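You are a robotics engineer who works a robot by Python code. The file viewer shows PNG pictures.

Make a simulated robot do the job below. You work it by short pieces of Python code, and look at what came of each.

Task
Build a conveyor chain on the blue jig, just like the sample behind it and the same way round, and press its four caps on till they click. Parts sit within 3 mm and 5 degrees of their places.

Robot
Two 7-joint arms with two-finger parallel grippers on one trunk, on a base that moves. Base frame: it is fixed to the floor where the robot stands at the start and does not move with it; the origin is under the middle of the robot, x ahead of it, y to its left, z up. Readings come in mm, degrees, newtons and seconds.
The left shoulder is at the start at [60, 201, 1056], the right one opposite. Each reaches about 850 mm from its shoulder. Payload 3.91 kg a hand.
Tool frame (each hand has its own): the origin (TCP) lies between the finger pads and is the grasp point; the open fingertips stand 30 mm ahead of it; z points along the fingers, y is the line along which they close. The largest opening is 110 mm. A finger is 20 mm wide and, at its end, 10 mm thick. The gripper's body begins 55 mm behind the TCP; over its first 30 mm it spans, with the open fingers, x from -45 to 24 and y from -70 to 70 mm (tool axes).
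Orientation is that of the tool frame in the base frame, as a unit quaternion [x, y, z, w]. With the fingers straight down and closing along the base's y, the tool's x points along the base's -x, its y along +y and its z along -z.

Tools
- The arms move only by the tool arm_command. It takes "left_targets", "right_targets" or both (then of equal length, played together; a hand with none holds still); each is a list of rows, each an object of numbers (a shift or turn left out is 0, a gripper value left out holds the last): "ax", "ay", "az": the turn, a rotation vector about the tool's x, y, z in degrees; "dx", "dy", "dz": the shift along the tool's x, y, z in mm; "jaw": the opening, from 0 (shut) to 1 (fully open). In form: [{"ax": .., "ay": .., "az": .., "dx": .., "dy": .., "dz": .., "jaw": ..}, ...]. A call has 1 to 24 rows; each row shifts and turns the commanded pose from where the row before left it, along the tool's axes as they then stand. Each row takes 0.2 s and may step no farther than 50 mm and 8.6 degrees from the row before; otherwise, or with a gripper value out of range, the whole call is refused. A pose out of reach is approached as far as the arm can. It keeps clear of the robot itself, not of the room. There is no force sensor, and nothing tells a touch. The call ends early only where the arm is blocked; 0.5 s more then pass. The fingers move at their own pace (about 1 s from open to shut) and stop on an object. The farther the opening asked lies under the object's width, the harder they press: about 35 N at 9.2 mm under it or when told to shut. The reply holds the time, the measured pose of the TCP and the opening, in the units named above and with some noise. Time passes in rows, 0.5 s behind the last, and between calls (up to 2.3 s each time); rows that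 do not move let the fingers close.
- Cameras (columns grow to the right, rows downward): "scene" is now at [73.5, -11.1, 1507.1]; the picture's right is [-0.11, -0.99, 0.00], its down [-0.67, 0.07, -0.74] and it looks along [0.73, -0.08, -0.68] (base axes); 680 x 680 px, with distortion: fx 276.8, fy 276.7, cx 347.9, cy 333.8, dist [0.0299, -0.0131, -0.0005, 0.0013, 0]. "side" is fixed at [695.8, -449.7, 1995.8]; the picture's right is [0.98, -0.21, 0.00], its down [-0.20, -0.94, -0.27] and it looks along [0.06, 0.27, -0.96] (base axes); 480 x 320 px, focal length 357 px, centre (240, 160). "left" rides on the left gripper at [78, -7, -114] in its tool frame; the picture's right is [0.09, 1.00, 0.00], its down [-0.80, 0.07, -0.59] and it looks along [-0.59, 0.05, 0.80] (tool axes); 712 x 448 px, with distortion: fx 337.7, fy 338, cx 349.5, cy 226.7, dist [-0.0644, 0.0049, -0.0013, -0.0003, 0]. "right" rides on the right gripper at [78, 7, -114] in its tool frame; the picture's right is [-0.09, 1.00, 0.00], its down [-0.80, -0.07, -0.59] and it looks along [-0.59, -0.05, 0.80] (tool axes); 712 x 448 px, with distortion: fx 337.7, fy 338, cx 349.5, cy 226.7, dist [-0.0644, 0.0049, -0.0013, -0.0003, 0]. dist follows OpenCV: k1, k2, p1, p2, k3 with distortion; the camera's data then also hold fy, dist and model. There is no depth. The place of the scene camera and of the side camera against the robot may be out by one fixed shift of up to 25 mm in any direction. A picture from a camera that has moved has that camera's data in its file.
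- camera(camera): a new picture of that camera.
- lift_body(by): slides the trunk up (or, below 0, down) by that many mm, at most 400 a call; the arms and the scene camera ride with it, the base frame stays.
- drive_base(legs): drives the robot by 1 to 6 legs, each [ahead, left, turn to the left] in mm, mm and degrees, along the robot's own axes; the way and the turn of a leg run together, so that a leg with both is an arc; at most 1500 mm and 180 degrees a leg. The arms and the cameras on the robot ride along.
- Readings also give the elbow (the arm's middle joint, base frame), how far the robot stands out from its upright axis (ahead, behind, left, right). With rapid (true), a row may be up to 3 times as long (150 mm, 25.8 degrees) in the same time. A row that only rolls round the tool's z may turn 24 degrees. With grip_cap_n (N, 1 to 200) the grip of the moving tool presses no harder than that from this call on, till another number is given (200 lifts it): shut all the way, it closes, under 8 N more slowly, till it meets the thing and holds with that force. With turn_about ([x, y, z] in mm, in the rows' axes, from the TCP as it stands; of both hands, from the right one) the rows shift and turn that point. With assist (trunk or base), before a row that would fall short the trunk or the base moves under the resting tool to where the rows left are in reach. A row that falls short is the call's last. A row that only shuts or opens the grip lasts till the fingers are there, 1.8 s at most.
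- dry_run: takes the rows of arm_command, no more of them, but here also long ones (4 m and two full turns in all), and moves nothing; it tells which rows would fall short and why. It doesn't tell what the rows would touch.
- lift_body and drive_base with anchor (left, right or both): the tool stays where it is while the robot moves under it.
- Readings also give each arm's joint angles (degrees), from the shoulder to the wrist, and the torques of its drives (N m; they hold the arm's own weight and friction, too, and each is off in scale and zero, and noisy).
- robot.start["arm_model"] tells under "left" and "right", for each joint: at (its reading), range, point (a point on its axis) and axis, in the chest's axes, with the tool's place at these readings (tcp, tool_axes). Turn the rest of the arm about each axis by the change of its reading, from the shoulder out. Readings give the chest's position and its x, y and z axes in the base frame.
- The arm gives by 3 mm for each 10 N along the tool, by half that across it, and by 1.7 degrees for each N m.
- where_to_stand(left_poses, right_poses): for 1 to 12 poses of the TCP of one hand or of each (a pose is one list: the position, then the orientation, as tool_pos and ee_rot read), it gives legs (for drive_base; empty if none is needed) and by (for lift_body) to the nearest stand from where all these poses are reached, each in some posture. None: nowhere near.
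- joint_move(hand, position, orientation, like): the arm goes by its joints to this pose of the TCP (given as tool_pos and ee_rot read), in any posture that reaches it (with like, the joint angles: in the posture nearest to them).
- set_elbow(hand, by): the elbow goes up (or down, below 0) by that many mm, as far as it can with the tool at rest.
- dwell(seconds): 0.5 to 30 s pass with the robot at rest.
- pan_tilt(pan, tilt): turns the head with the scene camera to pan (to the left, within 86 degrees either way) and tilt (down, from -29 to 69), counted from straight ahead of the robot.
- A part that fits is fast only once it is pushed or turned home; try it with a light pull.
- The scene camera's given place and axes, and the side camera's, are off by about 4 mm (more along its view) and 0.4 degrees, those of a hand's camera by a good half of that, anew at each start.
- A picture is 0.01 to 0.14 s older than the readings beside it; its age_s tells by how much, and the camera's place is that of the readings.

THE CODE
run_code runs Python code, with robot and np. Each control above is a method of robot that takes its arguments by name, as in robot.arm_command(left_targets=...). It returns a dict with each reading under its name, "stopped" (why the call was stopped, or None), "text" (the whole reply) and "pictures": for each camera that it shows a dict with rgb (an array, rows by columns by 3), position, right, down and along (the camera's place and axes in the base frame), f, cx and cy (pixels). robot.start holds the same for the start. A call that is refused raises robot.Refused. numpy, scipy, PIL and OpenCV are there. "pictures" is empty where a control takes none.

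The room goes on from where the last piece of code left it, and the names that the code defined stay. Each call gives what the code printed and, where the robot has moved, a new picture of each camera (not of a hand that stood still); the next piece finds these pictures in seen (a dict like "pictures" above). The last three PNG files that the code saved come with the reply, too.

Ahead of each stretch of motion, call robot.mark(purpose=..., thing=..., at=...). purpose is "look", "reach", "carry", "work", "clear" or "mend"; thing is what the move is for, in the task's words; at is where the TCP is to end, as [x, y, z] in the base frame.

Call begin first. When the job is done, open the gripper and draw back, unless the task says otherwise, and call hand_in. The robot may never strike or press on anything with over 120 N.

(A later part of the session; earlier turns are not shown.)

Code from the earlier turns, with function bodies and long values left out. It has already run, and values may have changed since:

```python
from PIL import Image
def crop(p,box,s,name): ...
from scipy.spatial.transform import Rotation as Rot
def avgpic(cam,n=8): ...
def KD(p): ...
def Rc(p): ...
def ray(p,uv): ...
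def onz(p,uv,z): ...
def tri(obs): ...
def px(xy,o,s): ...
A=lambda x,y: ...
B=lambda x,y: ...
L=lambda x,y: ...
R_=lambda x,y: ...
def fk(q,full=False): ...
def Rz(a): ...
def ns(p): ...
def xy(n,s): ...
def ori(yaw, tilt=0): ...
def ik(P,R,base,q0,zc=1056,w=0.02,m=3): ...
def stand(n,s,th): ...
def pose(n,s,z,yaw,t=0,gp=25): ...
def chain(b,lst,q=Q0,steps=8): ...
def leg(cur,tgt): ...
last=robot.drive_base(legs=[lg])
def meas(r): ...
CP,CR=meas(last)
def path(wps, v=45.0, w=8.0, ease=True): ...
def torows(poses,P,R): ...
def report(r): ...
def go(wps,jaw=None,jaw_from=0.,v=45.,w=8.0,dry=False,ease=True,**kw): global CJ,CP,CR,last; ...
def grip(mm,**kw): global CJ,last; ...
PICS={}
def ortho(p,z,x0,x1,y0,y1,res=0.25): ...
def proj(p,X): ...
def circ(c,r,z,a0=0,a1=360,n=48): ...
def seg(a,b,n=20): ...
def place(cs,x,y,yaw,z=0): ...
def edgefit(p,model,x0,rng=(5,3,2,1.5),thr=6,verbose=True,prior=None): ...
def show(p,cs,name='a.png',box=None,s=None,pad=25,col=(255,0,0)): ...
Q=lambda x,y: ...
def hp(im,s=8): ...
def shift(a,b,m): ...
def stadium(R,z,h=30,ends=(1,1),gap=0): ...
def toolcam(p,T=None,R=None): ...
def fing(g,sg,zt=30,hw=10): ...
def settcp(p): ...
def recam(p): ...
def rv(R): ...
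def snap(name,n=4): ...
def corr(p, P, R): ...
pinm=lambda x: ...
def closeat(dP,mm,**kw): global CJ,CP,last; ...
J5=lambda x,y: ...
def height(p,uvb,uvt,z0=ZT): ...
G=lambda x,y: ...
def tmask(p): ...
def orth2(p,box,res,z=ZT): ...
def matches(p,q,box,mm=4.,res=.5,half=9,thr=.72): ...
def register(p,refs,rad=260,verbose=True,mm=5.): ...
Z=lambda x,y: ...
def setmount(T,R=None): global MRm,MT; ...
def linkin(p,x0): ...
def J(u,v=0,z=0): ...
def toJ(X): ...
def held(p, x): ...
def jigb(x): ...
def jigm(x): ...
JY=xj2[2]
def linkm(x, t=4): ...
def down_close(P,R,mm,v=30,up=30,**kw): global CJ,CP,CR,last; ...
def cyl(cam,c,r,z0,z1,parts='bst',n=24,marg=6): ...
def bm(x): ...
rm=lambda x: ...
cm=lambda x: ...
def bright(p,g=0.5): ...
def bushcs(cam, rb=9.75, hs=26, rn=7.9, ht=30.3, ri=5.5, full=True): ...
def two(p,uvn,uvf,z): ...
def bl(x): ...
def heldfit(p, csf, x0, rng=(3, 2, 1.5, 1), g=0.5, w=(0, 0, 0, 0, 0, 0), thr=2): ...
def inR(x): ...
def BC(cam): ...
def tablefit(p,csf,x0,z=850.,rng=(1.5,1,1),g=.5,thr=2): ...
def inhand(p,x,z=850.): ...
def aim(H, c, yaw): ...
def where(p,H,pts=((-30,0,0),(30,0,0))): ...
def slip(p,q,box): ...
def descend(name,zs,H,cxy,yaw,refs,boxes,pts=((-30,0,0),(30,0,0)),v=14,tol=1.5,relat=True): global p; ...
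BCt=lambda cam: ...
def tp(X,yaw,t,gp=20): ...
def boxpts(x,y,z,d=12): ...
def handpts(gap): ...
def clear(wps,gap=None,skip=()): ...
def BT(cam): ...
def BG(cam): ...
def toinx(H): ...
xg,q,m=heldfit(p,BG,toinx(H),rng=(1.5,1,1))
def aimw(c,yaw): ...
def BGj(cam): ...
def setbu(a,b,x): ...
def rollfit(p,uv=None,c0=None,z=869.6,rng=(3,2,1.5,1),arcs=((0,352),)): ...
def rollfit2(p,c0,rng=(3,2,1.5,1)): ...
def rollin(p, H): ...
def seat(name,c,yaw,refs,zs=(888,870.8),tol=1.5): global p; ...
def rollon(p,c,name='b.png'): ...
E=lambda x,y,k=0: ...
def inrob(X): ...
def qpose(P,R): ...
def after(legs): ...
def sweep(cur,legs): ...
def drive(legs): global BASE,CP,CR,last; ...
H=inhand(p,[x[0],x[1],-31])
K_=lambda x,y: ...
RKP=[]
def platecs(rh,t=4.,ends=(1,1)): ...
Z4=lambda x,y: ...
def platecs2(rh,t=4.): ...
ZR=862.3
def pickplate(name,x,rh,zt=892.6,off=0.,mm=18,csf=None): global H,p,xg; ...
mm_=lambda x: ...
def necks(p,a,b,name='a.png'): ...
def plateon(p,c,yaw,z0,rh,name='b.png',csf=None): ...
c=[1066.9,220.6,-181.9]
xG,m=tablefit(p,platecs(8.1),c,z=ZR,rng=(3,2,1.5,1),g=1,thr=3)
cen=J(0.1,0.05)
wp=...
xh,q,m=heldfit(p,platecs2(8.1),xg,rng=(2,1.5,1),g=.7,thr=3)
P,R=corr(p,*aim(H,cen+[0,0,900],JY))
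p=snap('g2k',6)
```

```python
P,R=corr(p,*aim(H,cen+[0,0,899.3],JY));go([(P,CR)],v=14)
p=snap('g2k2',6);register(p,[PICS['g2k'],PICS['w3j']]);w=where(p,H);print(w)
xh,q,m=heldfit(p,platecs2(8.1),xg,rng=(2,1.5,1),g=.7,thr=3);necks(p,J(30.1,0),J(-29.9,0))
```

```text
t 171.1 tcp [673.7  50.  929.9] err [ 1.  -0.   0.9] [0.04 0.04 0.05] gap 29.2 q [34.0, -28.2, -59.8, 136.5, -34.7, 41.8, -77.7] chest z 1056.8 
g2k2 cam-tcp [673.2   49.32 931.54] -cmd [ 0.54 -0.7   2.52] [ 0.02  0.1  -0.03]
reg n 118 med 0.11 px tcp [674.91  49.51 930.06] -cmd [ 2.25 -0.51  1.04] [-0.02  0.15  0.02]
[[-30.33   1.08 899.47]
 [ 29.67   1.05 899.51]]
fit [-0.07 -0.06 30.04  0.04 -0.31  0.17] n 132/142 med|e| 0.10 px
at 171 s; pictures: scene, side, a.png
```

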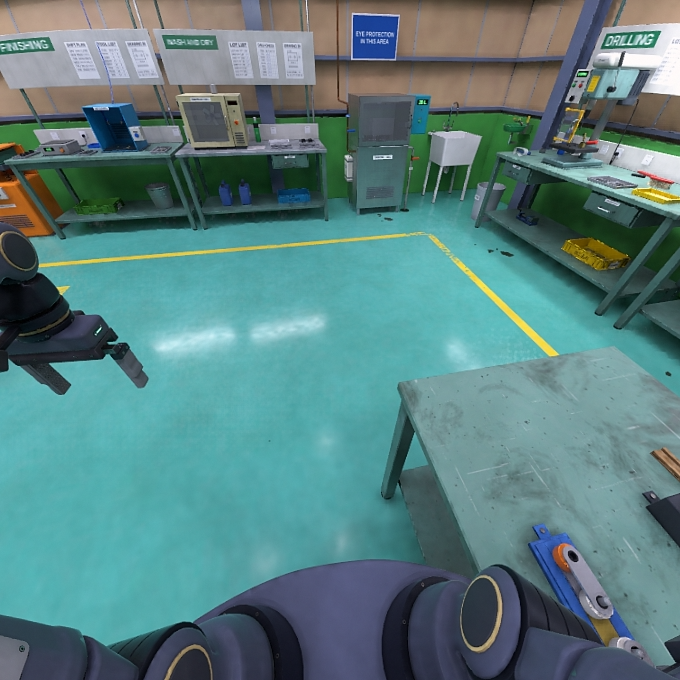

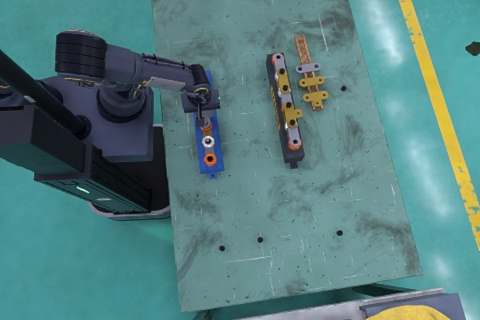

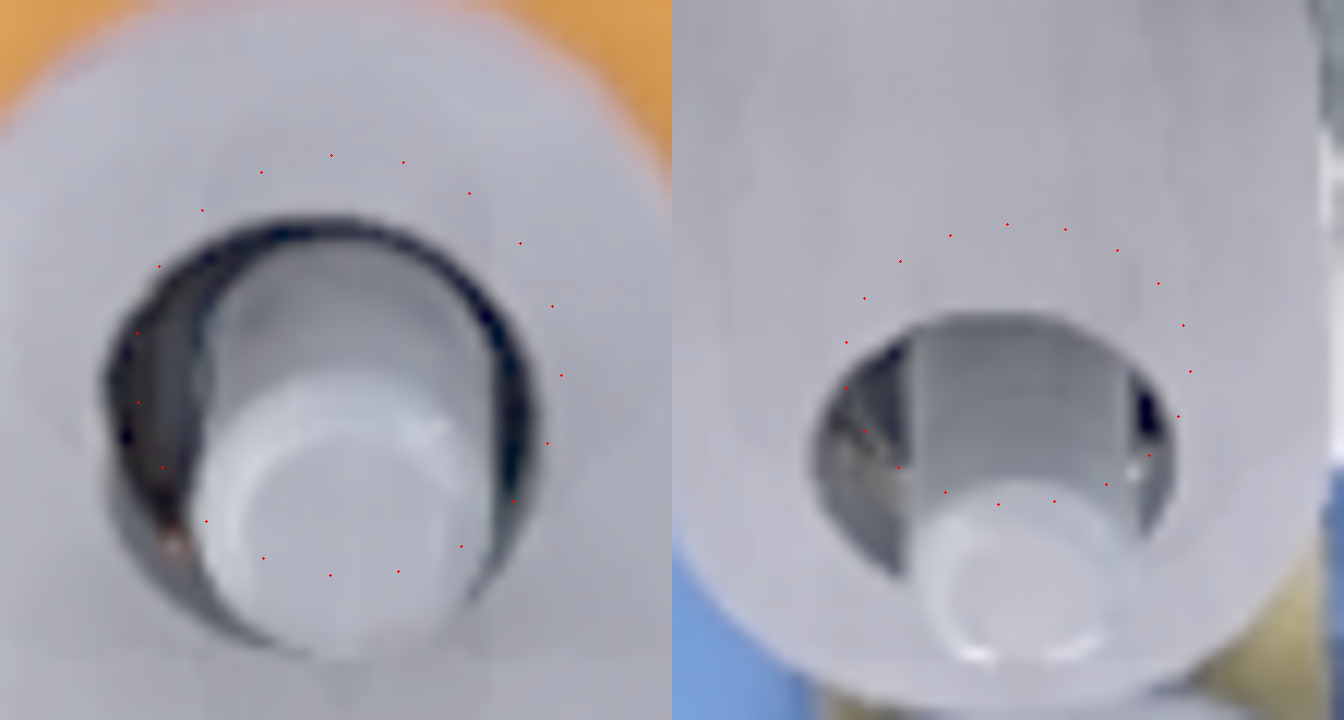

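```python
def pintop(p,c,z=913.6,name=None):
    m=lambda x:[circ(x[:2],3.85,z,0,352,36)]+cyl(p['position'],x[:2],4.95,z-9,z-1.5,'s')
    x=edgefit(bright(p,.8),m,c[:2],rng=(2,1.5,1),thr=1.5,verbose=False)
    if name: show(bright(p,.8),m(x),name,pad=8,s=10)
    return toJ([*x,0])[:2]
print(pintop(p,J(30,0)).round(2),pintop(p,J(-30,0)).round(2))
def center(name,cen,z,yaw,refs,tol=.5,n=3,pts=((-30,0,0),(30,0,0))):
    global p
    for i in range(n+1):
        w=where(p,H,pts);e=w.mean(0)[:2]-toJ(cen)[:2];print('off',e.round(2),w.tolist())
        if np.abs(e).max()<tol or i==n: return np.abs(e).max()<tol
        P,R=corr(p,*aim(H,[cen[0],cen[1],z],yaw));go([(P,CR)],v=14);p0=p
        p=snap(name+'c%d'%i,4);register(p,[p0]+refs,verbose=False)
def lower(name,z,refs,v=5):
    global p
    w=where(p,H);p0=p;go([(CP+[0,0,z-w[:,2].mean()],CR)],v=v)
    p=snap(name,4);register(p,[p0]+refs,verbose=False);print(where(p,H).tolist(),last['right_joint torques'])
if center('g2',cen,899.3,JY,[PICS['w3j']]):
    lower('g2l',894.3,[PICS['w3j']])
    xh,q,m=heldfit(p,platecs2(8.1),xg,rng=(3,2,1.5,1),g=.7,thr=3)
necks(p,J(30.1,0),J(-29.9,0))
```

```text
[29.32 -0.16] [-30.47  -0.1 ]
off [-0.43  1.01] [[-30.33, 1.08, 899.47], [29.67, 1.05, 899.51]]
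t 171.5 tcp [672.3  49.  929.7] err [ 0.6 -0.6  0.9] [-0.04  0.13  0.05] gap 29.2 q [34.0, -28.3, -60.1, 136.5, -34.7, 41.7, -77.9] chest z 1056.8 
g2c0 cam-tcp [672.89  48.69 930.3 ] -cmd [ 1.19 -0.94  1.47] [ 0.06  0.05 -0.03]
off [0.31 0.52] [[-29.59, 0.6, 899.07], [30.41, 0.55, 899.08]]
t 172.0 tcp [671.9  50.2 930. ] err [0.6 0.2 0.9] [0.04 0.04 0.05] gap 29.2 q [34.1, -28.3, -59.9, 136.8, -34.8, 41.6, -77.7] chest z 1056.8 
g2c1 cam-tcp [671.62  48.46 930.32] -cmd [ 0.36 -1.49  1.26] [-0.01  0.05 -0.05]
off [-0.28 -0.38] [[-30.18, -0.3, 898.7], [29.82, -0.35, 898.74]]
t 172.8 tcp [672.1  49.6 925.2] err [ 0.8 -0.4  0.6] [-0.04  0.13  0.05] gap 29.2 q [33.2, -27.6, -61.4, 137.0, -34.9, 40.4, -77.9] chest z 1056.8 
g2l cam-tcp [671.67  49.66 926.69] -cmd [ 0.41 -0.3   2.05] [ 0.04  0.04 -0.08]
[[-30.09, -0.39, 894.92], [29.91, -0.4, 894.91]] [1.04, 1.04, 1.15, -3.73, -0.09, 0.03, -0.03]
fit [-0.03 -0.04 29.9   0.05 -0.26 -0.16] n 130/142 med|e| 0.11 px
at 173 s; pictures: scene, right, side, a.png
```

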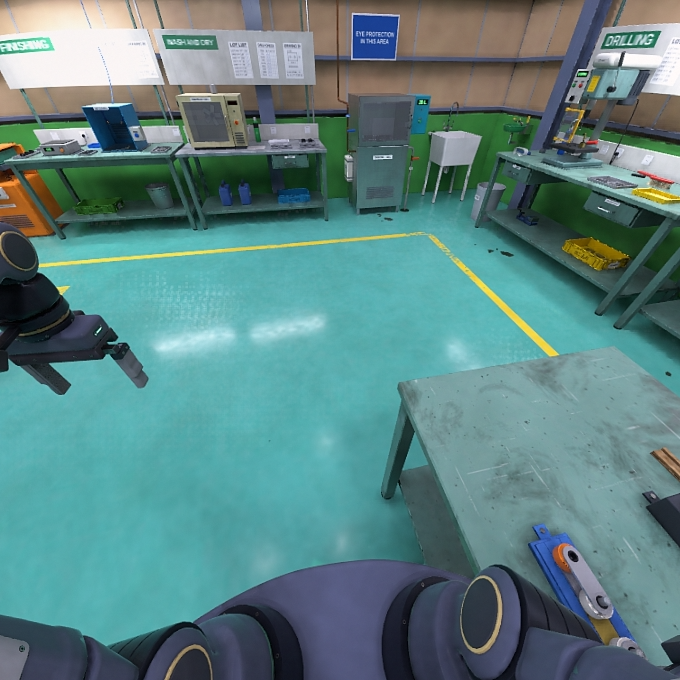

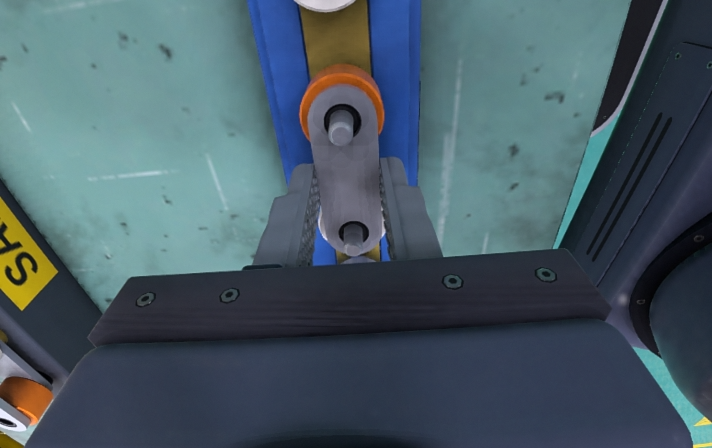

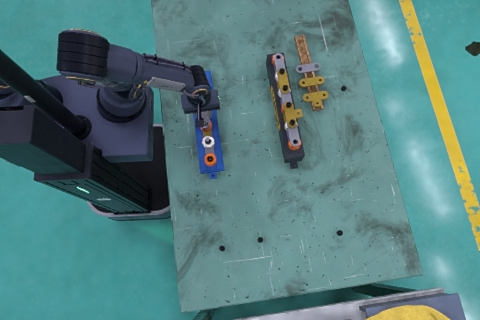

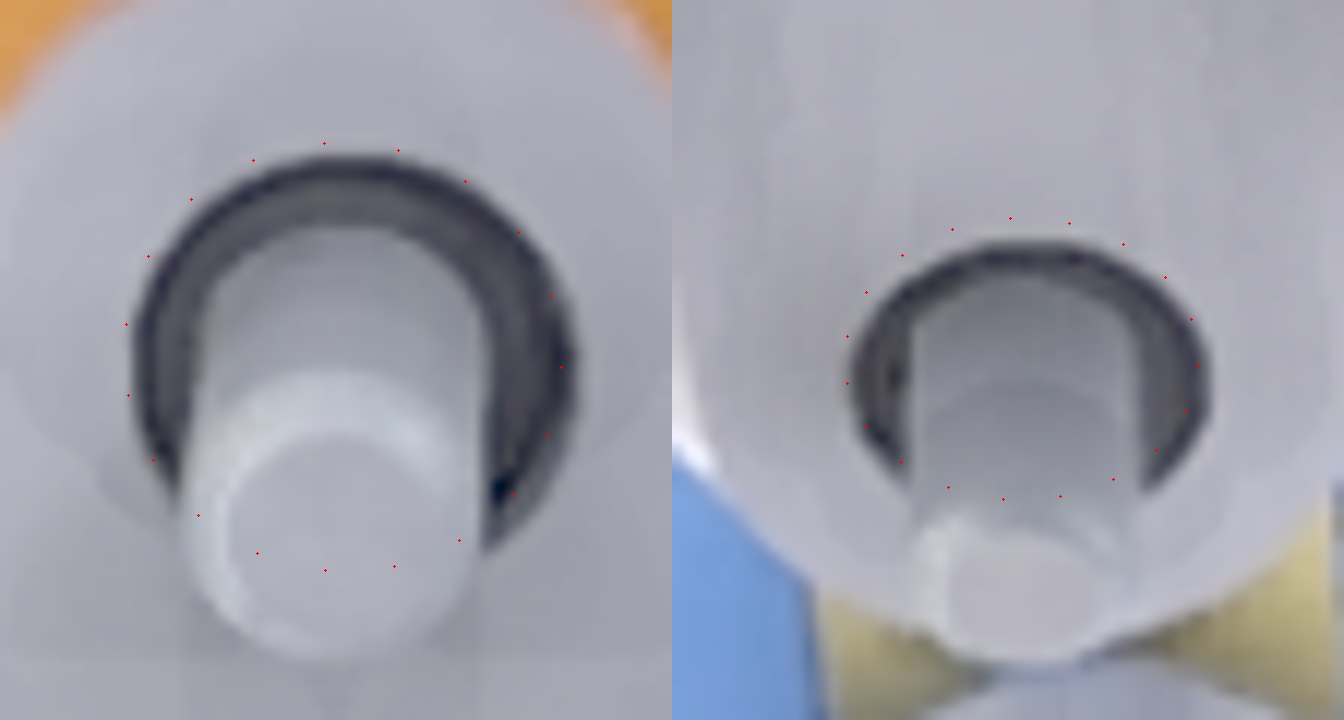

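```python
def torack(name,c,thing,refs,jaw=None,off=0.,csf=None,via=-130):
    global p,xG
    R=ori(c[2]);t=np.array([c[0],c[1],0])+R@[0,off,0];a=CP.copy()
    wp=[(CP+[2,0,45],CR),([830,a[1]*.55+t[1]*.45,1015],ori(via)),([975,a[1]*.15+t[1]*.85,1015],ori(c[2]+(via-c[2])*.2)),([t[0]-12,t[1],972],R),([t[0]-1.2,t[1]+3,930],R)]
    clear(wp+[([t[0],t[1],893],R)],gap=jaw);robot.mark(purpose='reach',thing=thing,at=[round(t[0]),round(t[1]),893])
    go(wp,jaw=jaw,jaw_from=1)
    p=snap(name+'h');register(p,refs,mm=7.)
    xG,m=tablefit(p,csf,c,z=ZR,rng=(3,2,1.5,1),g=1,thr=3);show(p,m(xG),'a.png',pad=25,s=4)
robot.mark(purpose='clear',thing='second grey top plate',at=CP.round().tolist());grip(42)
p=snap('g2m');register(p,[PICS['g2k'],PICS['w3j']]);xg2=plateon(p,cen,JY,894.4,8.1)
print('pins 4,3',pintop(p,J(30,0)).round(2),pintop(p,J(-30,0)).round(2))
torack('g3',RKP[2],'third grey top plate',[PICS['g2h'],PICS['w3h']],csf=platecs(8.1))
```

```text
t 173.5 tcp [672.1  50.  924.9] err [0.8 0.  0.3] [-0.04  0.13  0.05] gap 42.0 q [33.2, -27.5, -61.3, 137.1, -34.9, 40.3, -77.8] chest z 1056.8 
g2m cam-tcp [671.56  50.01 926.55] -cmd [0.3  0.06 1.91] [ 0.02  0.05 -0.07]
reg n 109 med 0.12 px tcp [673.31  49.73 925.19] -cmd [ 2.05 -0.22  0.55] [-0.04  0.17  0.05]
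fit [673.63  49.56 -93.46 895.07  -0.41] n 131/142 med|e| 0.10 px
plate [ -0.04  -0.47 895.07] yaw 0.02 pitch -0.41
pins 4,3 [29.26  0.04] [-30.1   -0.02]
{'fing-schain': 33, 'fing-scaps': 17, 'fing-chain': 3, 'fing-pin-30': 19, 'fing-pin30': 19, 'fing-rack': 0, 'fing-table': 13, 'cam-schain': 38, 'cam-scaps': 25}
t 177.7 tcp [1065.1  168.1  931.2] err [ 1.1 -0.4  1.2] [0.12 0.34 0.2 ] gap 42.0 q [61.0, 46.9, -47.0, 44.1, 33.4, 78.6, -9.3] chest z 1056.5 
g3h cam-tcp [1064.62  165.92  930.7 ] -cmd [ 0.59 -2.58  0.7 ] [0.14 0.36 0.03]
reg n 94 med 0.23 px tcp [1065.43  165.63  929.81] -cmd [ 1.4  -2.87 -0.19] [0.18 0.27 0.08]
fit [1065.16  165.9  -181.88] n 188/188 med|e| 0.09 px
at 178 s; pictures: scene, right, side, b.png, a.png
```

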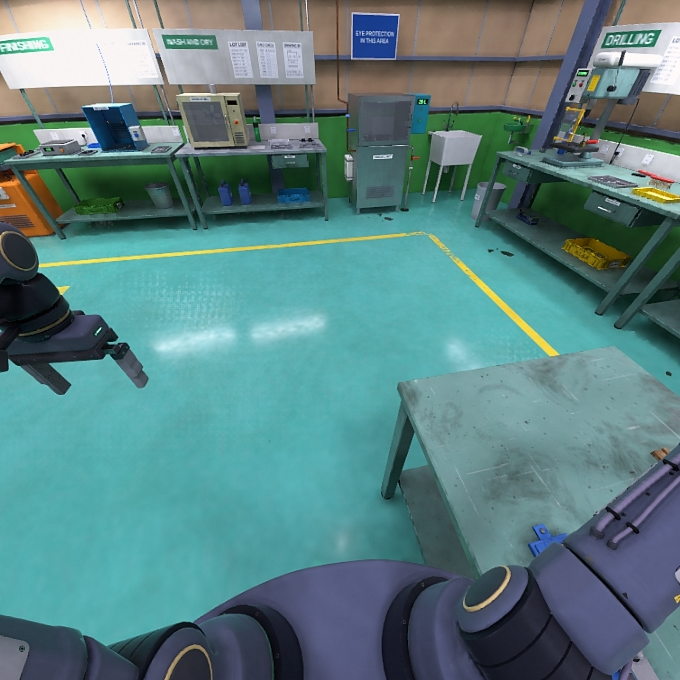

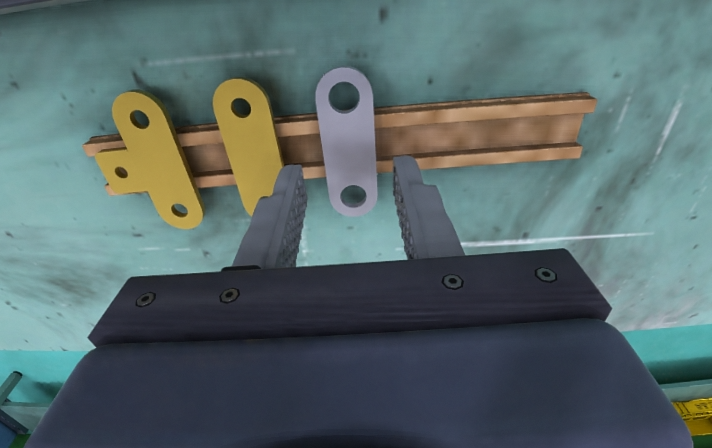

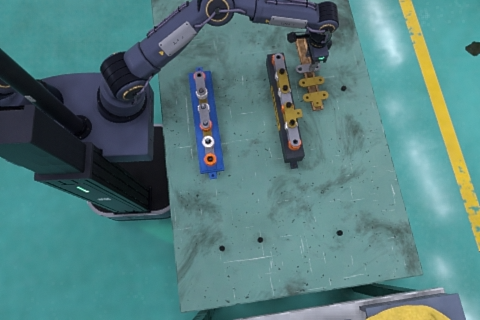

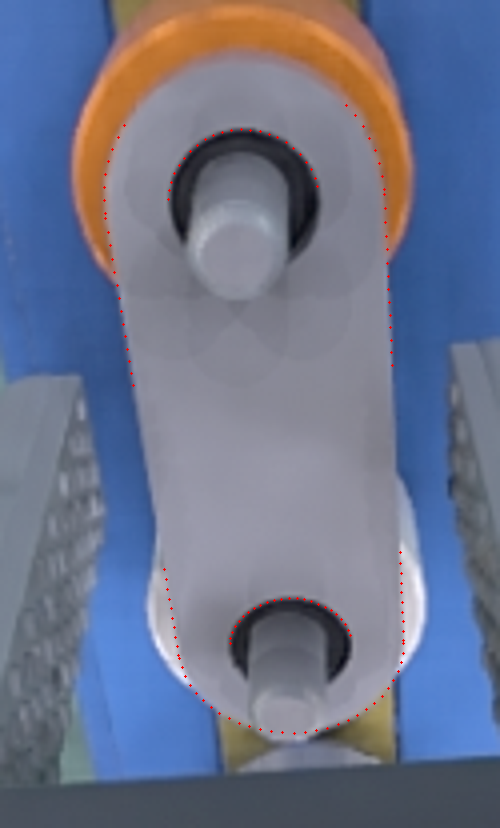

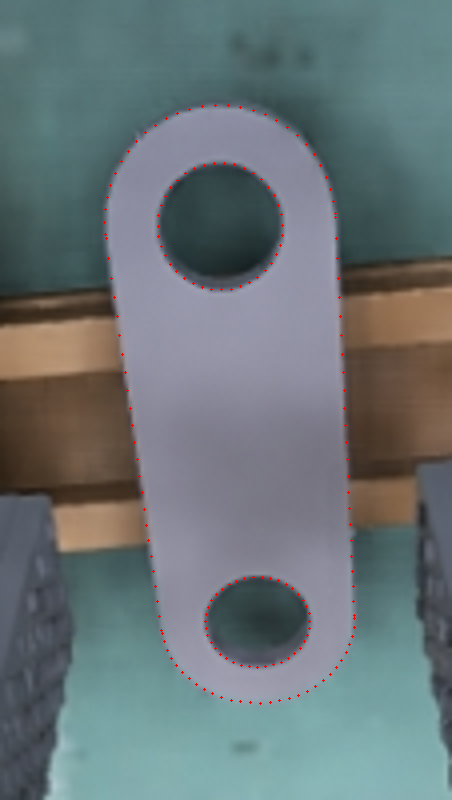

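```python
q=PICS['w2m'];m=lambda x:[circ(x[:2],5.27,898.4,n=30),circ(x[:2],9.83,893,n=30)]
x=edgefit(bright(q,.45),m,J(149.3,-.3)[:2],rng=(1.5,1),thr=1.5);print('bush6',toJ([*x,0]).round(2),'pin5',pintop(q,J(89.3,0)).round(2),pintop(PICS['o2m'],J(89.3,0)).round(2))
pickplate('g3',xG,8.1)
assert 26<last['right_finger_gap']<32
cen=J(119.3,0.0);Y2=JY-180
robot.mark(purpose='carry',thing='third grey top plate',at=J(120,0,925).round().tolist())
wp=[(CP+[-2,0,55],CR),aimw([1030,140,990],-186),aimw([860,30,1000],-228),aimw(cen+[14,8,950],Y2+3),aimw(cen+[-1.5,1,922],Y2)]
clear(wp,gap=30);go(wp+[aimw(cen+[0,0,894],Y2)],dry=True);go(wp)
p=snap('g3j');register(p,[PICS['b3j'],PICS['o3j'],PICS['o2j'],PICS['mv1']]);print(where(p,H))
xh,q,m=heldfit(p,platecs2(8.1),xg,rng=(2,1.5,1),g=.7,thr=3)
```

```text
fit [664.92 -99.56] n 51/60 med|e| 0.39 px
bush6 [149.33  -0.13   0.  ] pin5 [88.73  0.22] [89.61  0.15]
t 179.4 tcp [1064.   168.4  892.3] err [ 0.2 -0.4 -0.5] [-0.05  0.28  0.13] gap 29.1 q [61.1, 49.3, -46.0, 46.5, 33.9, 73.7, -10.0] chest z 1056.5 
g3g cam-tcp [1064.68  167.85  892.86] -cmd [ 0.92 -0.91  0.07] [0.06 0.25 0.05]
reg n 66 med 0.27 px tcp [1065.11  166.16  892.83] -cmd [ 1.35 -2.61  0.04] [0.12 0.27 0.13]
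fit [1065.29  166.07 -181.91] n 141/142 med|e| 0.08 px
[-0.18 -0.05 30.53 -0.07 -0.01 -0.06]
fit [-0.12 -0.03 30.4  -0.09 -0.17 -0.32] n 141/142 med|e| 0.09 px
{'fing-scaps': 29, 'fing-chain': 25, 'fing-pin90': 16, 'fing-rack': 0, 'fing-table': 19, 'cam-schain': 44, 'cam-scaps': 32}
17 rows every row is in reach
t 183.8 tcp [666.3 -65.6 953.4] err [0.8 2.8 0.9] [-0.15  0.27 -0.08] gap 29.1 q [42.8, -17.8, -80.6, 122.1, -9.2, 44.6, 54.5] chest z 1053.5 
g3j cam-tcp [665.4  -70.18 953.59] -cmd [-0.06 -1.77  1.05] [-0.23  0.3  -0.12]
reg n 183 med 0.10 px tcp [667.91 -69.85 952.83] -cmd [ 2.45 -1.44  0.3 ] [-0.2   0.24 -0.06]
[[149.8    0.82 922.41]
 [ 89.8    0.89 922.19]]
fit [-0.04 -0.04 30.43 -0.12 -0.22 -0.07] n 129/142 med|e| 0.12 px
at 184 s; pictures: scene, right, side, b.png
```

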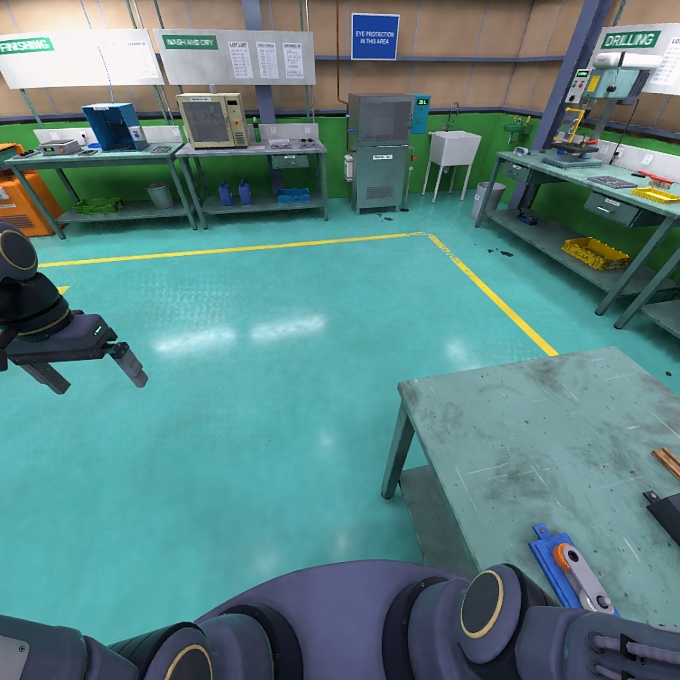

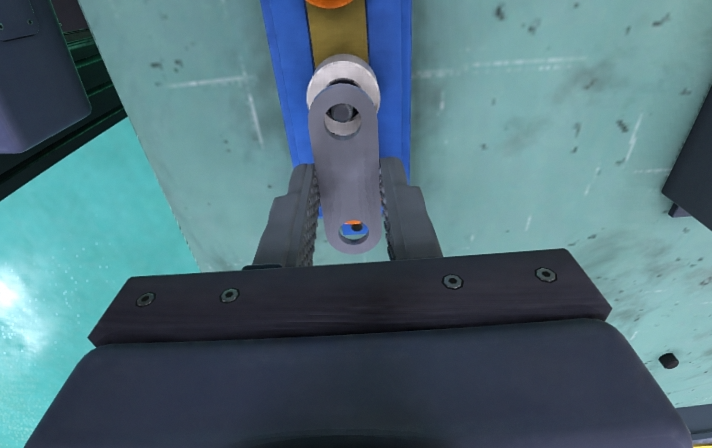

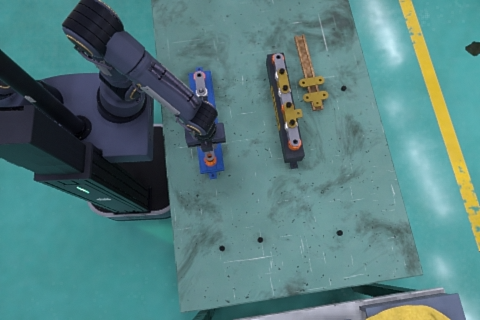

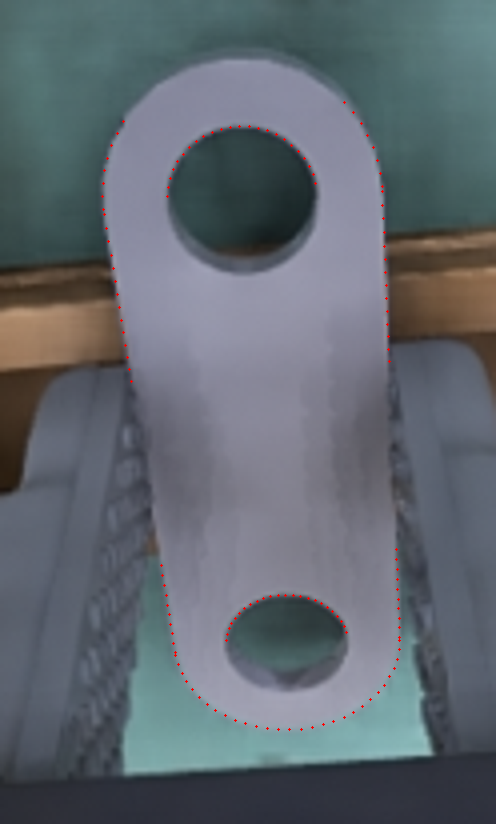

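```python
ZP=914.4;pintop.__defaults__=(ZP,None)
P,R=corr(p,*aim(H,cen+[0,0,900.3],Y2));go([(P,R)],v=14)
p=snap('g3k',4);register(p,[PICS['g3j'],PICS['b3m']]);print('pin5',pintop(p,J(89.3,0)).round(2))
if center('g3',cen,899.5,Y2,[PICS['g3j']],tol=.6):
    lower('g3l',894.3,[PICS['g3j']])
    xh,q,m=heldfit(p,platecs2(8.1),xg,rng=(3,2,1.5,1),g=.7,thr=3)
necks(p,J(89.3,0),J(149.3,0))
```

```text
t 184.6 tcp [664.6 -67.1 930.8] err [0.1 0.9 0.3] [ 0.3   0.48 -0.14] gap 29.1 q [32.1, -18.1, -91.6, 123.4, -9.7, 40.3, 54.5] chest z 1053.5 
g3k cam-tcp [665.62 -69.84 930.58] -cmd [ 1.1  -1.87  0.05] [ 0.15  0.42 -0.11]
reg n 108 med 0.12 px tcp [666.58 -69.74 930.82] -cmd [ 2.06 -1.78  0.29] [ 0.17  0.38 -0.16]
pin5 [89.96  0.27]
off [ 0.17 -0.45] [[149.47, -0.5, 900.1], [89.47, -0.4, 900.48]]
t 185.6 tcp [665.3 -68.3 925.7] err [ 0.8 -0.3  1.2] [ 0.13  0.33 -0.14] gap 29.1 q [29.2, -18.3, -94.2, 123.7, -10.4, 39.1, 55.2] chest z 1053.5 
g3l cam-tcp [665.24 -68.87 925.59] -cmd [ 0.72 -0.9   1.04] [ 0.07  0.39 -0.29]
[[149.46, 0.28, 894.61], [89.46, 0.37, 894.9]] [1.66, 3.0, 0.7, -4.45, -0.01, -0.08, 0.03]
fit [-0.13 -0.03 30.34 -0.11 -0.22 -0.23] n 138/142 med|e| 0.11 px
at 186 s; pictures: scene, right, side, a.png
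```

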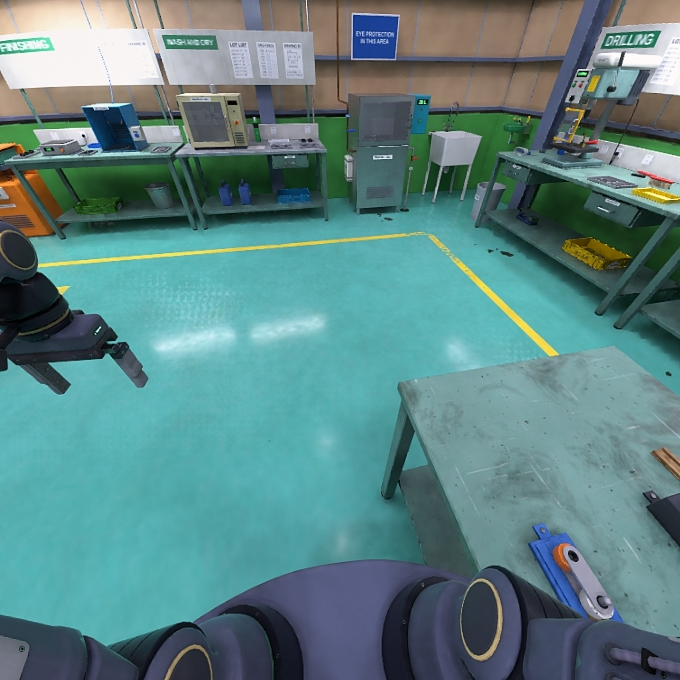

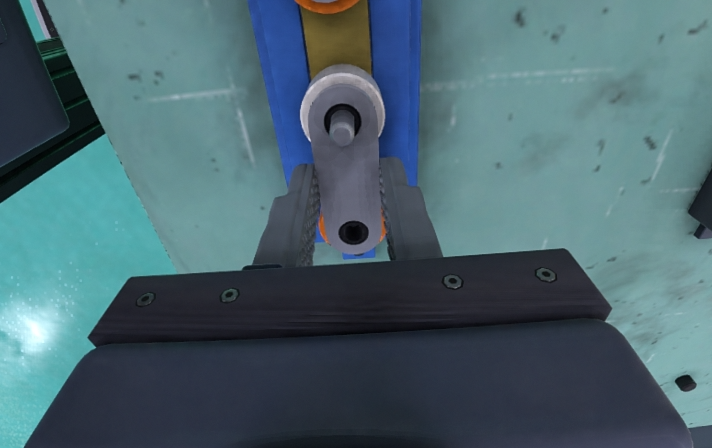

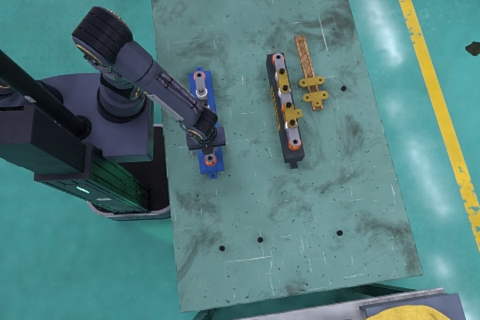

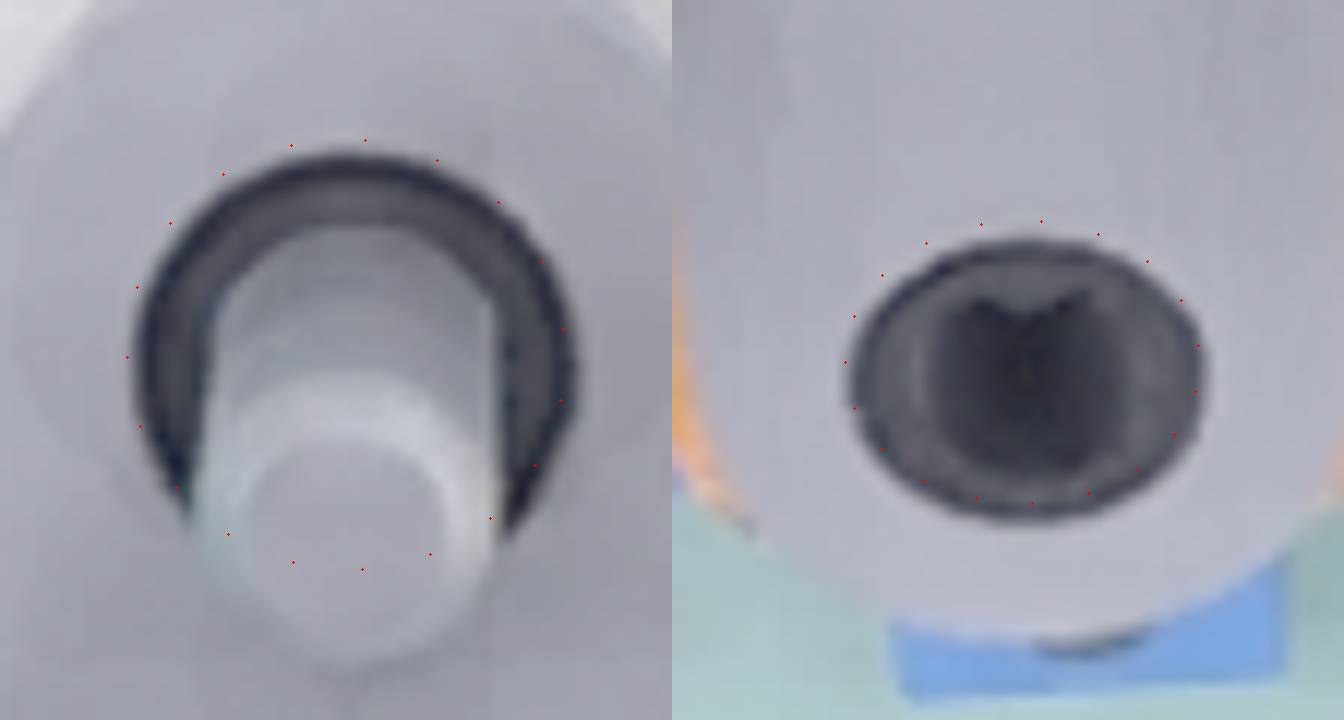

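```python
robot.mark(purpose='clear',thing='third grey top plate',at=CP.round().tolist());grip(42)
p=snap('g3m');register(p,[PICS['g3k'],PICS['b3m']]);xg3=plateon(p,cen,Y2,894.4,8.1)
ZP=914.7;pintop.__defaults__=(ZP,None)
P5=pintop(p,J(89.6,0.2));P4=pintop(PICS['g2m'],J(29.7,0));P3=pintop(PICS['g2m'],J(-29.6,0));P2=pintop(PICS['g1m'],J(-89.5,0));print(P2,P3,P4,P5)
torack('y1',RKP[3],'plain yellow top plate',[PICS['g3h'],PICS['w3h']],csf=platecs(5.26),via=-228)
```

```text
t 186.4 tcp [665.2 -68.  925.4] err [ 0.7 -0.   0.9] [ 0.05  0.25 -0.14] gap 42.1 q [29.2, -18.3, -94.3, 123.8, -10.4, 38.9, 55.2] chest z 1053.5 
g3m cam-tcp [665.13 -68.48 925.26] -cmd [ 0.61 -0.51  0.72] [ 0.01  0.39 -0.3 ]
reg n 100 med 0.13 px tcp [667.21 -69.28 924.93] -cmd [ 2.69 -1.31  0.39] [-0.01  0.34 -0.16]
fit [ 667.07  -69.58 -273.62  894.83   -0.26] n 140/142 med|e| 0.12 px
plate [119.28   0.2  894.83] yaw -0.14 pitch -0.26
[-89.54571451   0.09166337] [-29.18729239  -0.10949674] [29.68056784 -0.06547631] [89.80169837  0.33633137]
{'fing-schain': 35, 'fing-scaps': 17, 'fing-chain': 3, 'fing-pin90': 17, 'fing-rack': 0, 'fing-table': 13, 'cam-schain': 38, 'cam-scaps': 20}
t 190.8 tcp [1062.9  113.   931. ] err [ 0.6 -0.5  1. ] [-0.23  0.12 -0.23] gap 42.1 q [66.4, 46.7, -48.1, 44.2, 35.9, 79.0, -15.1] chest z 1055.1 
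y1h cam-tcp [1063.49  111.34  931.34] -cmd [ 1.2  -2.18  1.34] [-0.19  0.14 -0.25]
reg n 64 med 0.32 px tcp [1064.64  110.6   930.2 ] -cmd [ 2.35 -2.92  0.2 ] [-0.09  0.1  -0.23]
fit [1063.45  111.12 -181.85] n 188/188 med|e| 0.10 px
at 191 s; pictures: scene, right, side, b.png, a.png
```

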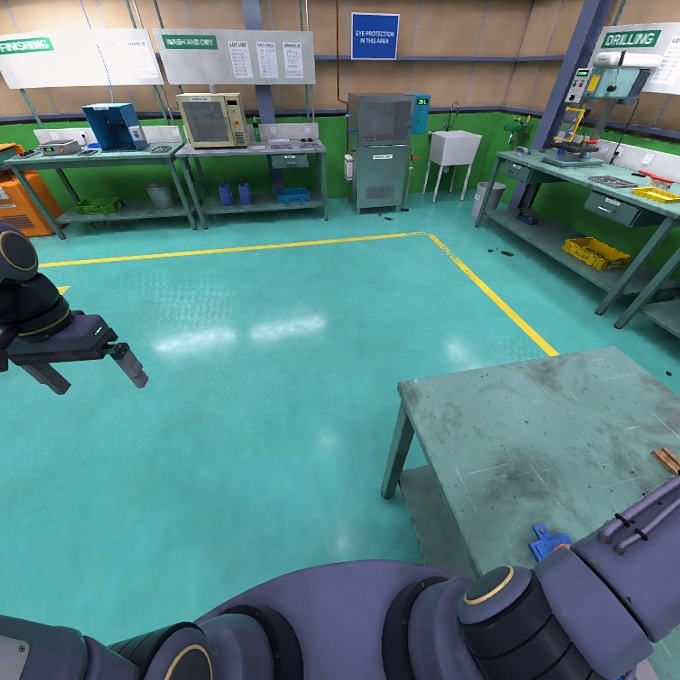

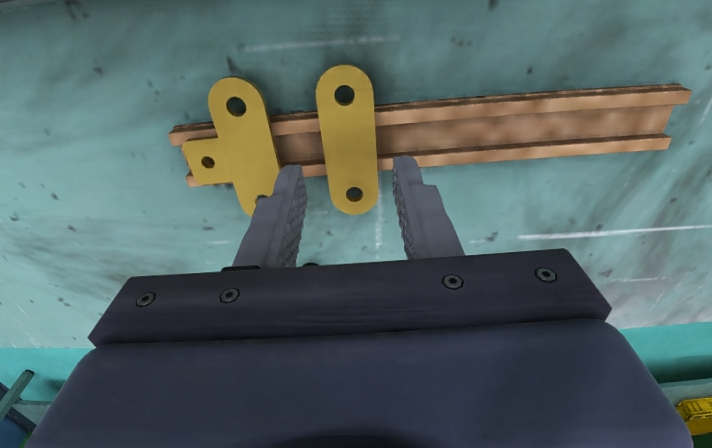

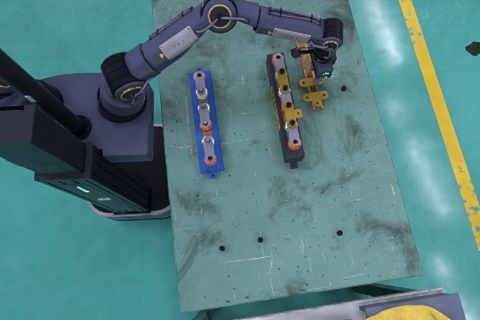

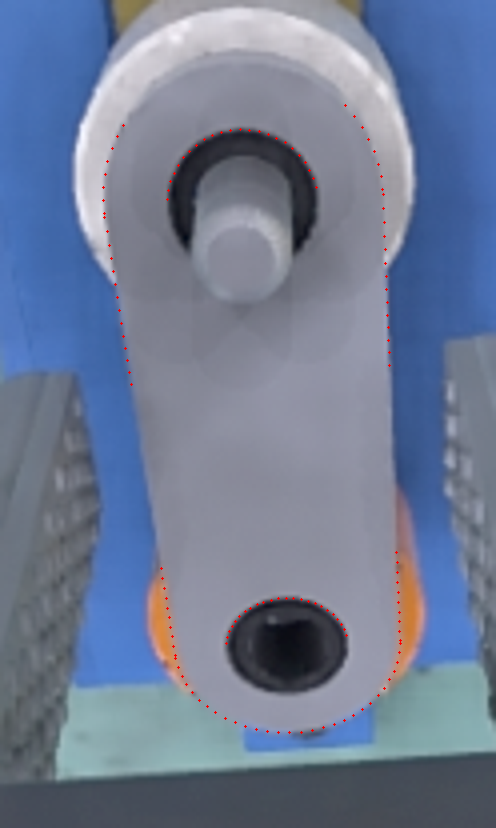

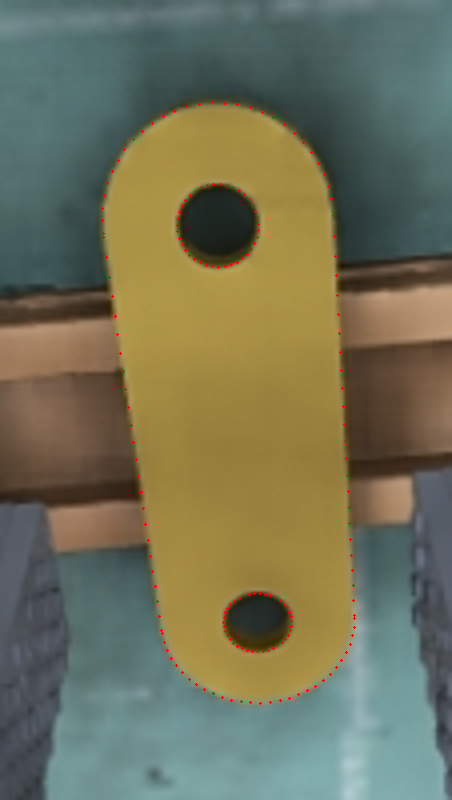

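```python
q=p;xT,_=tablefit(q,lambda cam:[circ((30,0),5.26,4),circ((30,0),15,4,-88,88,30)],[1061.7,55.9,-181.9],z=ZR,rng=(4,2,1.5,1),g=1,thr=3);RKP[4]=[xT[0],xT[1],-181.9]
pickplate('y1',xG,5.26)
assert 26<last['right_finger_gap']<32
cen=J(-59.5,0.0);Yy=JY-0.15
robot.mark(purpose='carry',thing='plain yellow top plate',at=J(-60,0,929).round().tolist())
wp=[(CP+[-2,0,55],CR),aimw([1030,110,990],-176),aimw([860,110,1000],-135),aimw(cen+[14,2,955],Yy-3),aimw(cen+[-1.8,1.2,927],Yy)]
clear(wp,gap=30);go(wp)
p=snap('y1j');register(p,[PICS['g1j'],PICS['g2j'],PICS['w3j']]);print(where(p,H))
xh,q,m=heldfit(p,platecs2(5.26),xg,rng=(2,1.5,1),g=.7,thr=3)
```

```text
fit [1061.49   50.8  -186.52] n 78/78 med|e| 0.07 px
t 192.6 tcp [1063.2  112.6  892.8] err [ 2.1 -1.4  0.4] [ 0.02  0.32 -0.1 ] gap 29.3 q [66.3, 49.4, -48.1, 46.5, 38.0, 74.9, -16.9] chest z 1055.1 
y1g cam-tcp [1062.3   112.03  893.72] -cmd [ 1.2  -2.01  1.32] [-0.02  0.22 -0.17]
reg n 45 med 0.32 px tcp [1063.3   110.91  892.97] -cmd [ 2.2  -3.13  0.57] [ 0.18  0.26 -0.09]
fit [1064.08  110.96 -181.81] n 142/142 med|e| 0.11 px
[-0.88 -0.07 30.67 -0.1   0.17  0.26]
fit [-0.92 -0.08 30.74 -0.12 -0.02  0.38] n 142/142 med|e| 0.08 px
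{'fing-scaps': 29, 'fing-chain': 30, 'fing-pin-90': 20, 'fing-pin-30': 20, 'fing-rack': 0, 'fing-table': 19, 'cam-schain': 44, 'cam-scaps': 26}
t 196.8 tcp [677.4 108.8 959.2] err [ 1.5 -0.5  1.5] [ 0.17  0.21 -0.13] gap 29.3 q [33.5, -30.0, -41.8, 136.4, -32.2, 51.2, -63.0] chest z 1053.4 
y1j cam-tcp [677.93 107.81 960.39] -cmd [ 1.99 -1.48  2.72] [ 0.14  0.16 -0.38]
reg n 159 med 0.10 px tcp [679.01 107.64 958.59] -cmd [ 3.08 -1.66  0.91] [ 0.14  0.28 -0.16]
[[-89.19   1.31 927.98]
 [-29.19   0.99 927.85]]
fit [-1.22 -0.17 31.64 -0.18  0.62  0.88] n 137/142 med|e| 0.12 px
at 197 s; pictures: scene, right, side, b.png
```

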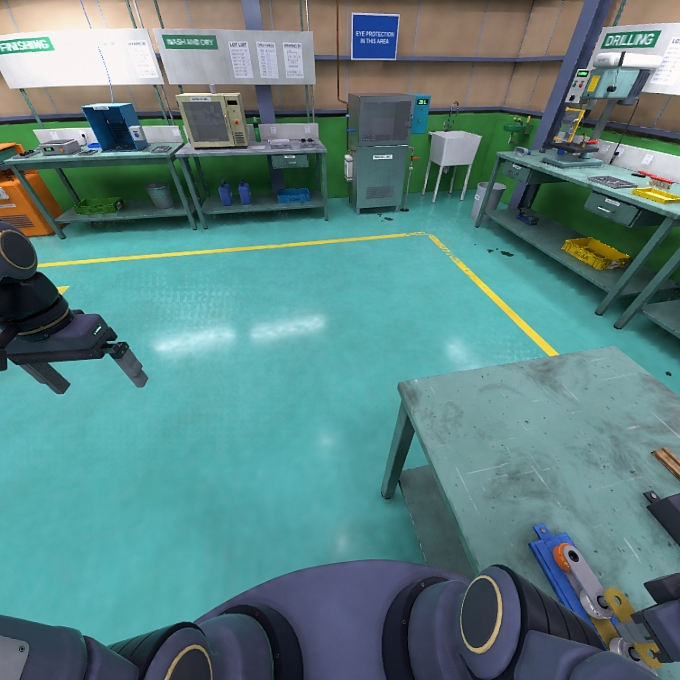

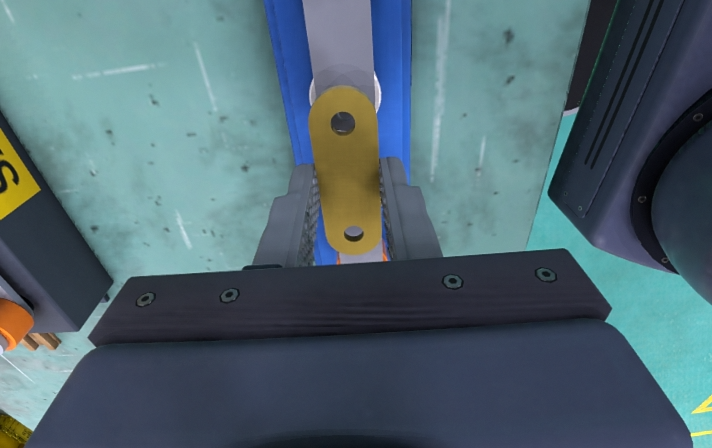

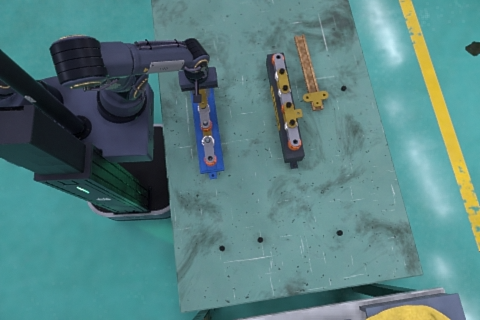

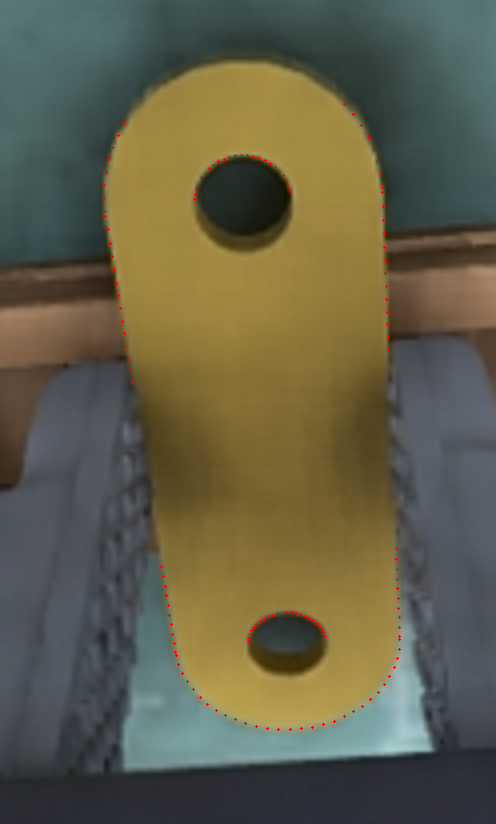

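```python
def holes(p,a,b,z,name='a.png'):
    ims=[]
    for c in(a,b):
        uv=proj(p,np.r_[c[:2],z])[0].astype(int);ims.append(show(bright(p,.6),[circ(c,3.85,ZP,n=16)],box=(uv[0]-22,uv[1]-25,uv[0]+22,uv[1]+30),s=10))
    Image.fromarray(np.hstack(ims)).save(name)
P,R=corr(p,*aim(H,cen+[0,0,916.8],Yy));go([(P,R)],v=14)
p=snap('y1k',4);register(p,[PICS['y1j'],PICS['w3j']])
ok=center('y1',cen,916.3,Yy,[PICS['y1j']],tol=.6);holes(p,J(-29.5,-.1),J(-89.5,.1),916,'b.png')
if ok:
    lower('y1l',910,[PICS['y1j']])
    xh,q,m=heldfit(p,platecs2(5.26),xg,rng=(3,2,1.5,1),g=.7,thr=3);holes(p,J(-29.5,-.1),J(-89.5,.1),914)
```

```text
t 197.4 tcp [674.9 109.6 947.1] err [ 0.2 -0.2  0.5] [ 0.05  0.1  -0.29] gap 29.3 q [33.1, -28.1, -43.5, 138.0, -33.0, 47.4, -62.4] chest z 1053.4 
y1k cam-tcp [675.92 109.71 948.08] -cmd [ 1.27 -0.05  1.52] [ 0.15  0.11 -0.28]
reg n 122 med 0.11 px tcp [677.19 108.97 947.02] -cmd [ 2.54 -0.79  0.46] [ 0.13  0.2  -0.36]
off [-0.83 -0.55] [[-90.33, -0.37, 916.35], [-30.34, -0.73, 916.35]]
t 198.0 tcp [676.2 110.1 947.5] err [1.  1.2 1. ] [ 0.13  0.01 -0.29] gap 29.3 q [33.1, -28.1, -44.0, 137.8, -33.1, 47.3, -62.8] chest z 1053.4 
y1c0 cam-tcp [676.42 108.03 946.81] -cmd [ 1.22 -0.85  0.3 ] [ 0.17  0.13 -0.37]
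off [0.6  0.67] [[-88.9, 0.85, 916.34], [-28.91, 0.48, 916.36]]
t 198.3 tcp [675.9 108.8 948.2] err [ 1.2 -0.7  1.7] [ 0.05 -0.07 -0.29] gap 29.3 q [33.1, -28.2, -43.8, 137.7, -33.1, 47.5, -62.7] chest z 1053.4 
y1c1 cam-tcp [677.03 108.22 948.59] -cmd [ 2.37 -1.28  2.13] [ 0.22  0.03 -0.38]
off [0.16 0.64] [[-89.34, 0.81, 916.96], [-29.34, 0.47, 916.99]]
t 198.7 tcp [676.1 109.6 947.2] err [ 2.  -0.1  1.4] [ 0.05 -0.07 -0.29] gap 29.3 q [33.2, -28.2, -43.6, 138.0, -33.1, 47.4, -62.5] chest z 1053.4 
y1c2 cam-tcp [675.64 108.75 949.18] -cmd [ 1.51 -0.93  3.39] [ 0.13  0.02 -0.38]
off [-0.52 -0.41] [[-90.02, -0.24, 916.49], [-30.02, -0.58, 916.52]]
t 199.6 tcp [676.  109.1 940.4] err [ 1.9 -0.6  1.1] [ 0.13  0.01 -0.29] gap 29.3 q [32.6, -26.9, -45.3, 138.5, -33.3, 45.3, -62.8] chest z 1053.4 
y1l cam-tcp [675.47 108.89 940.02] -cmd [ 1.34 -0.79  0.73] [ 0.15 -0.07 -0.34]
[[-89.64, -0.07, 909.95], [-29.64, -0.39, 909.96]] [0.78, -0.17, 1.07, -3.99, -0.08, 0.32, 0.0]
fit [-0.84 -0.13 30.94 -0.12  0.22  0.95] n 134/142 med|e| 0.16 px
at 200 s; pictures: scene, right, side, b.png, a.png
```

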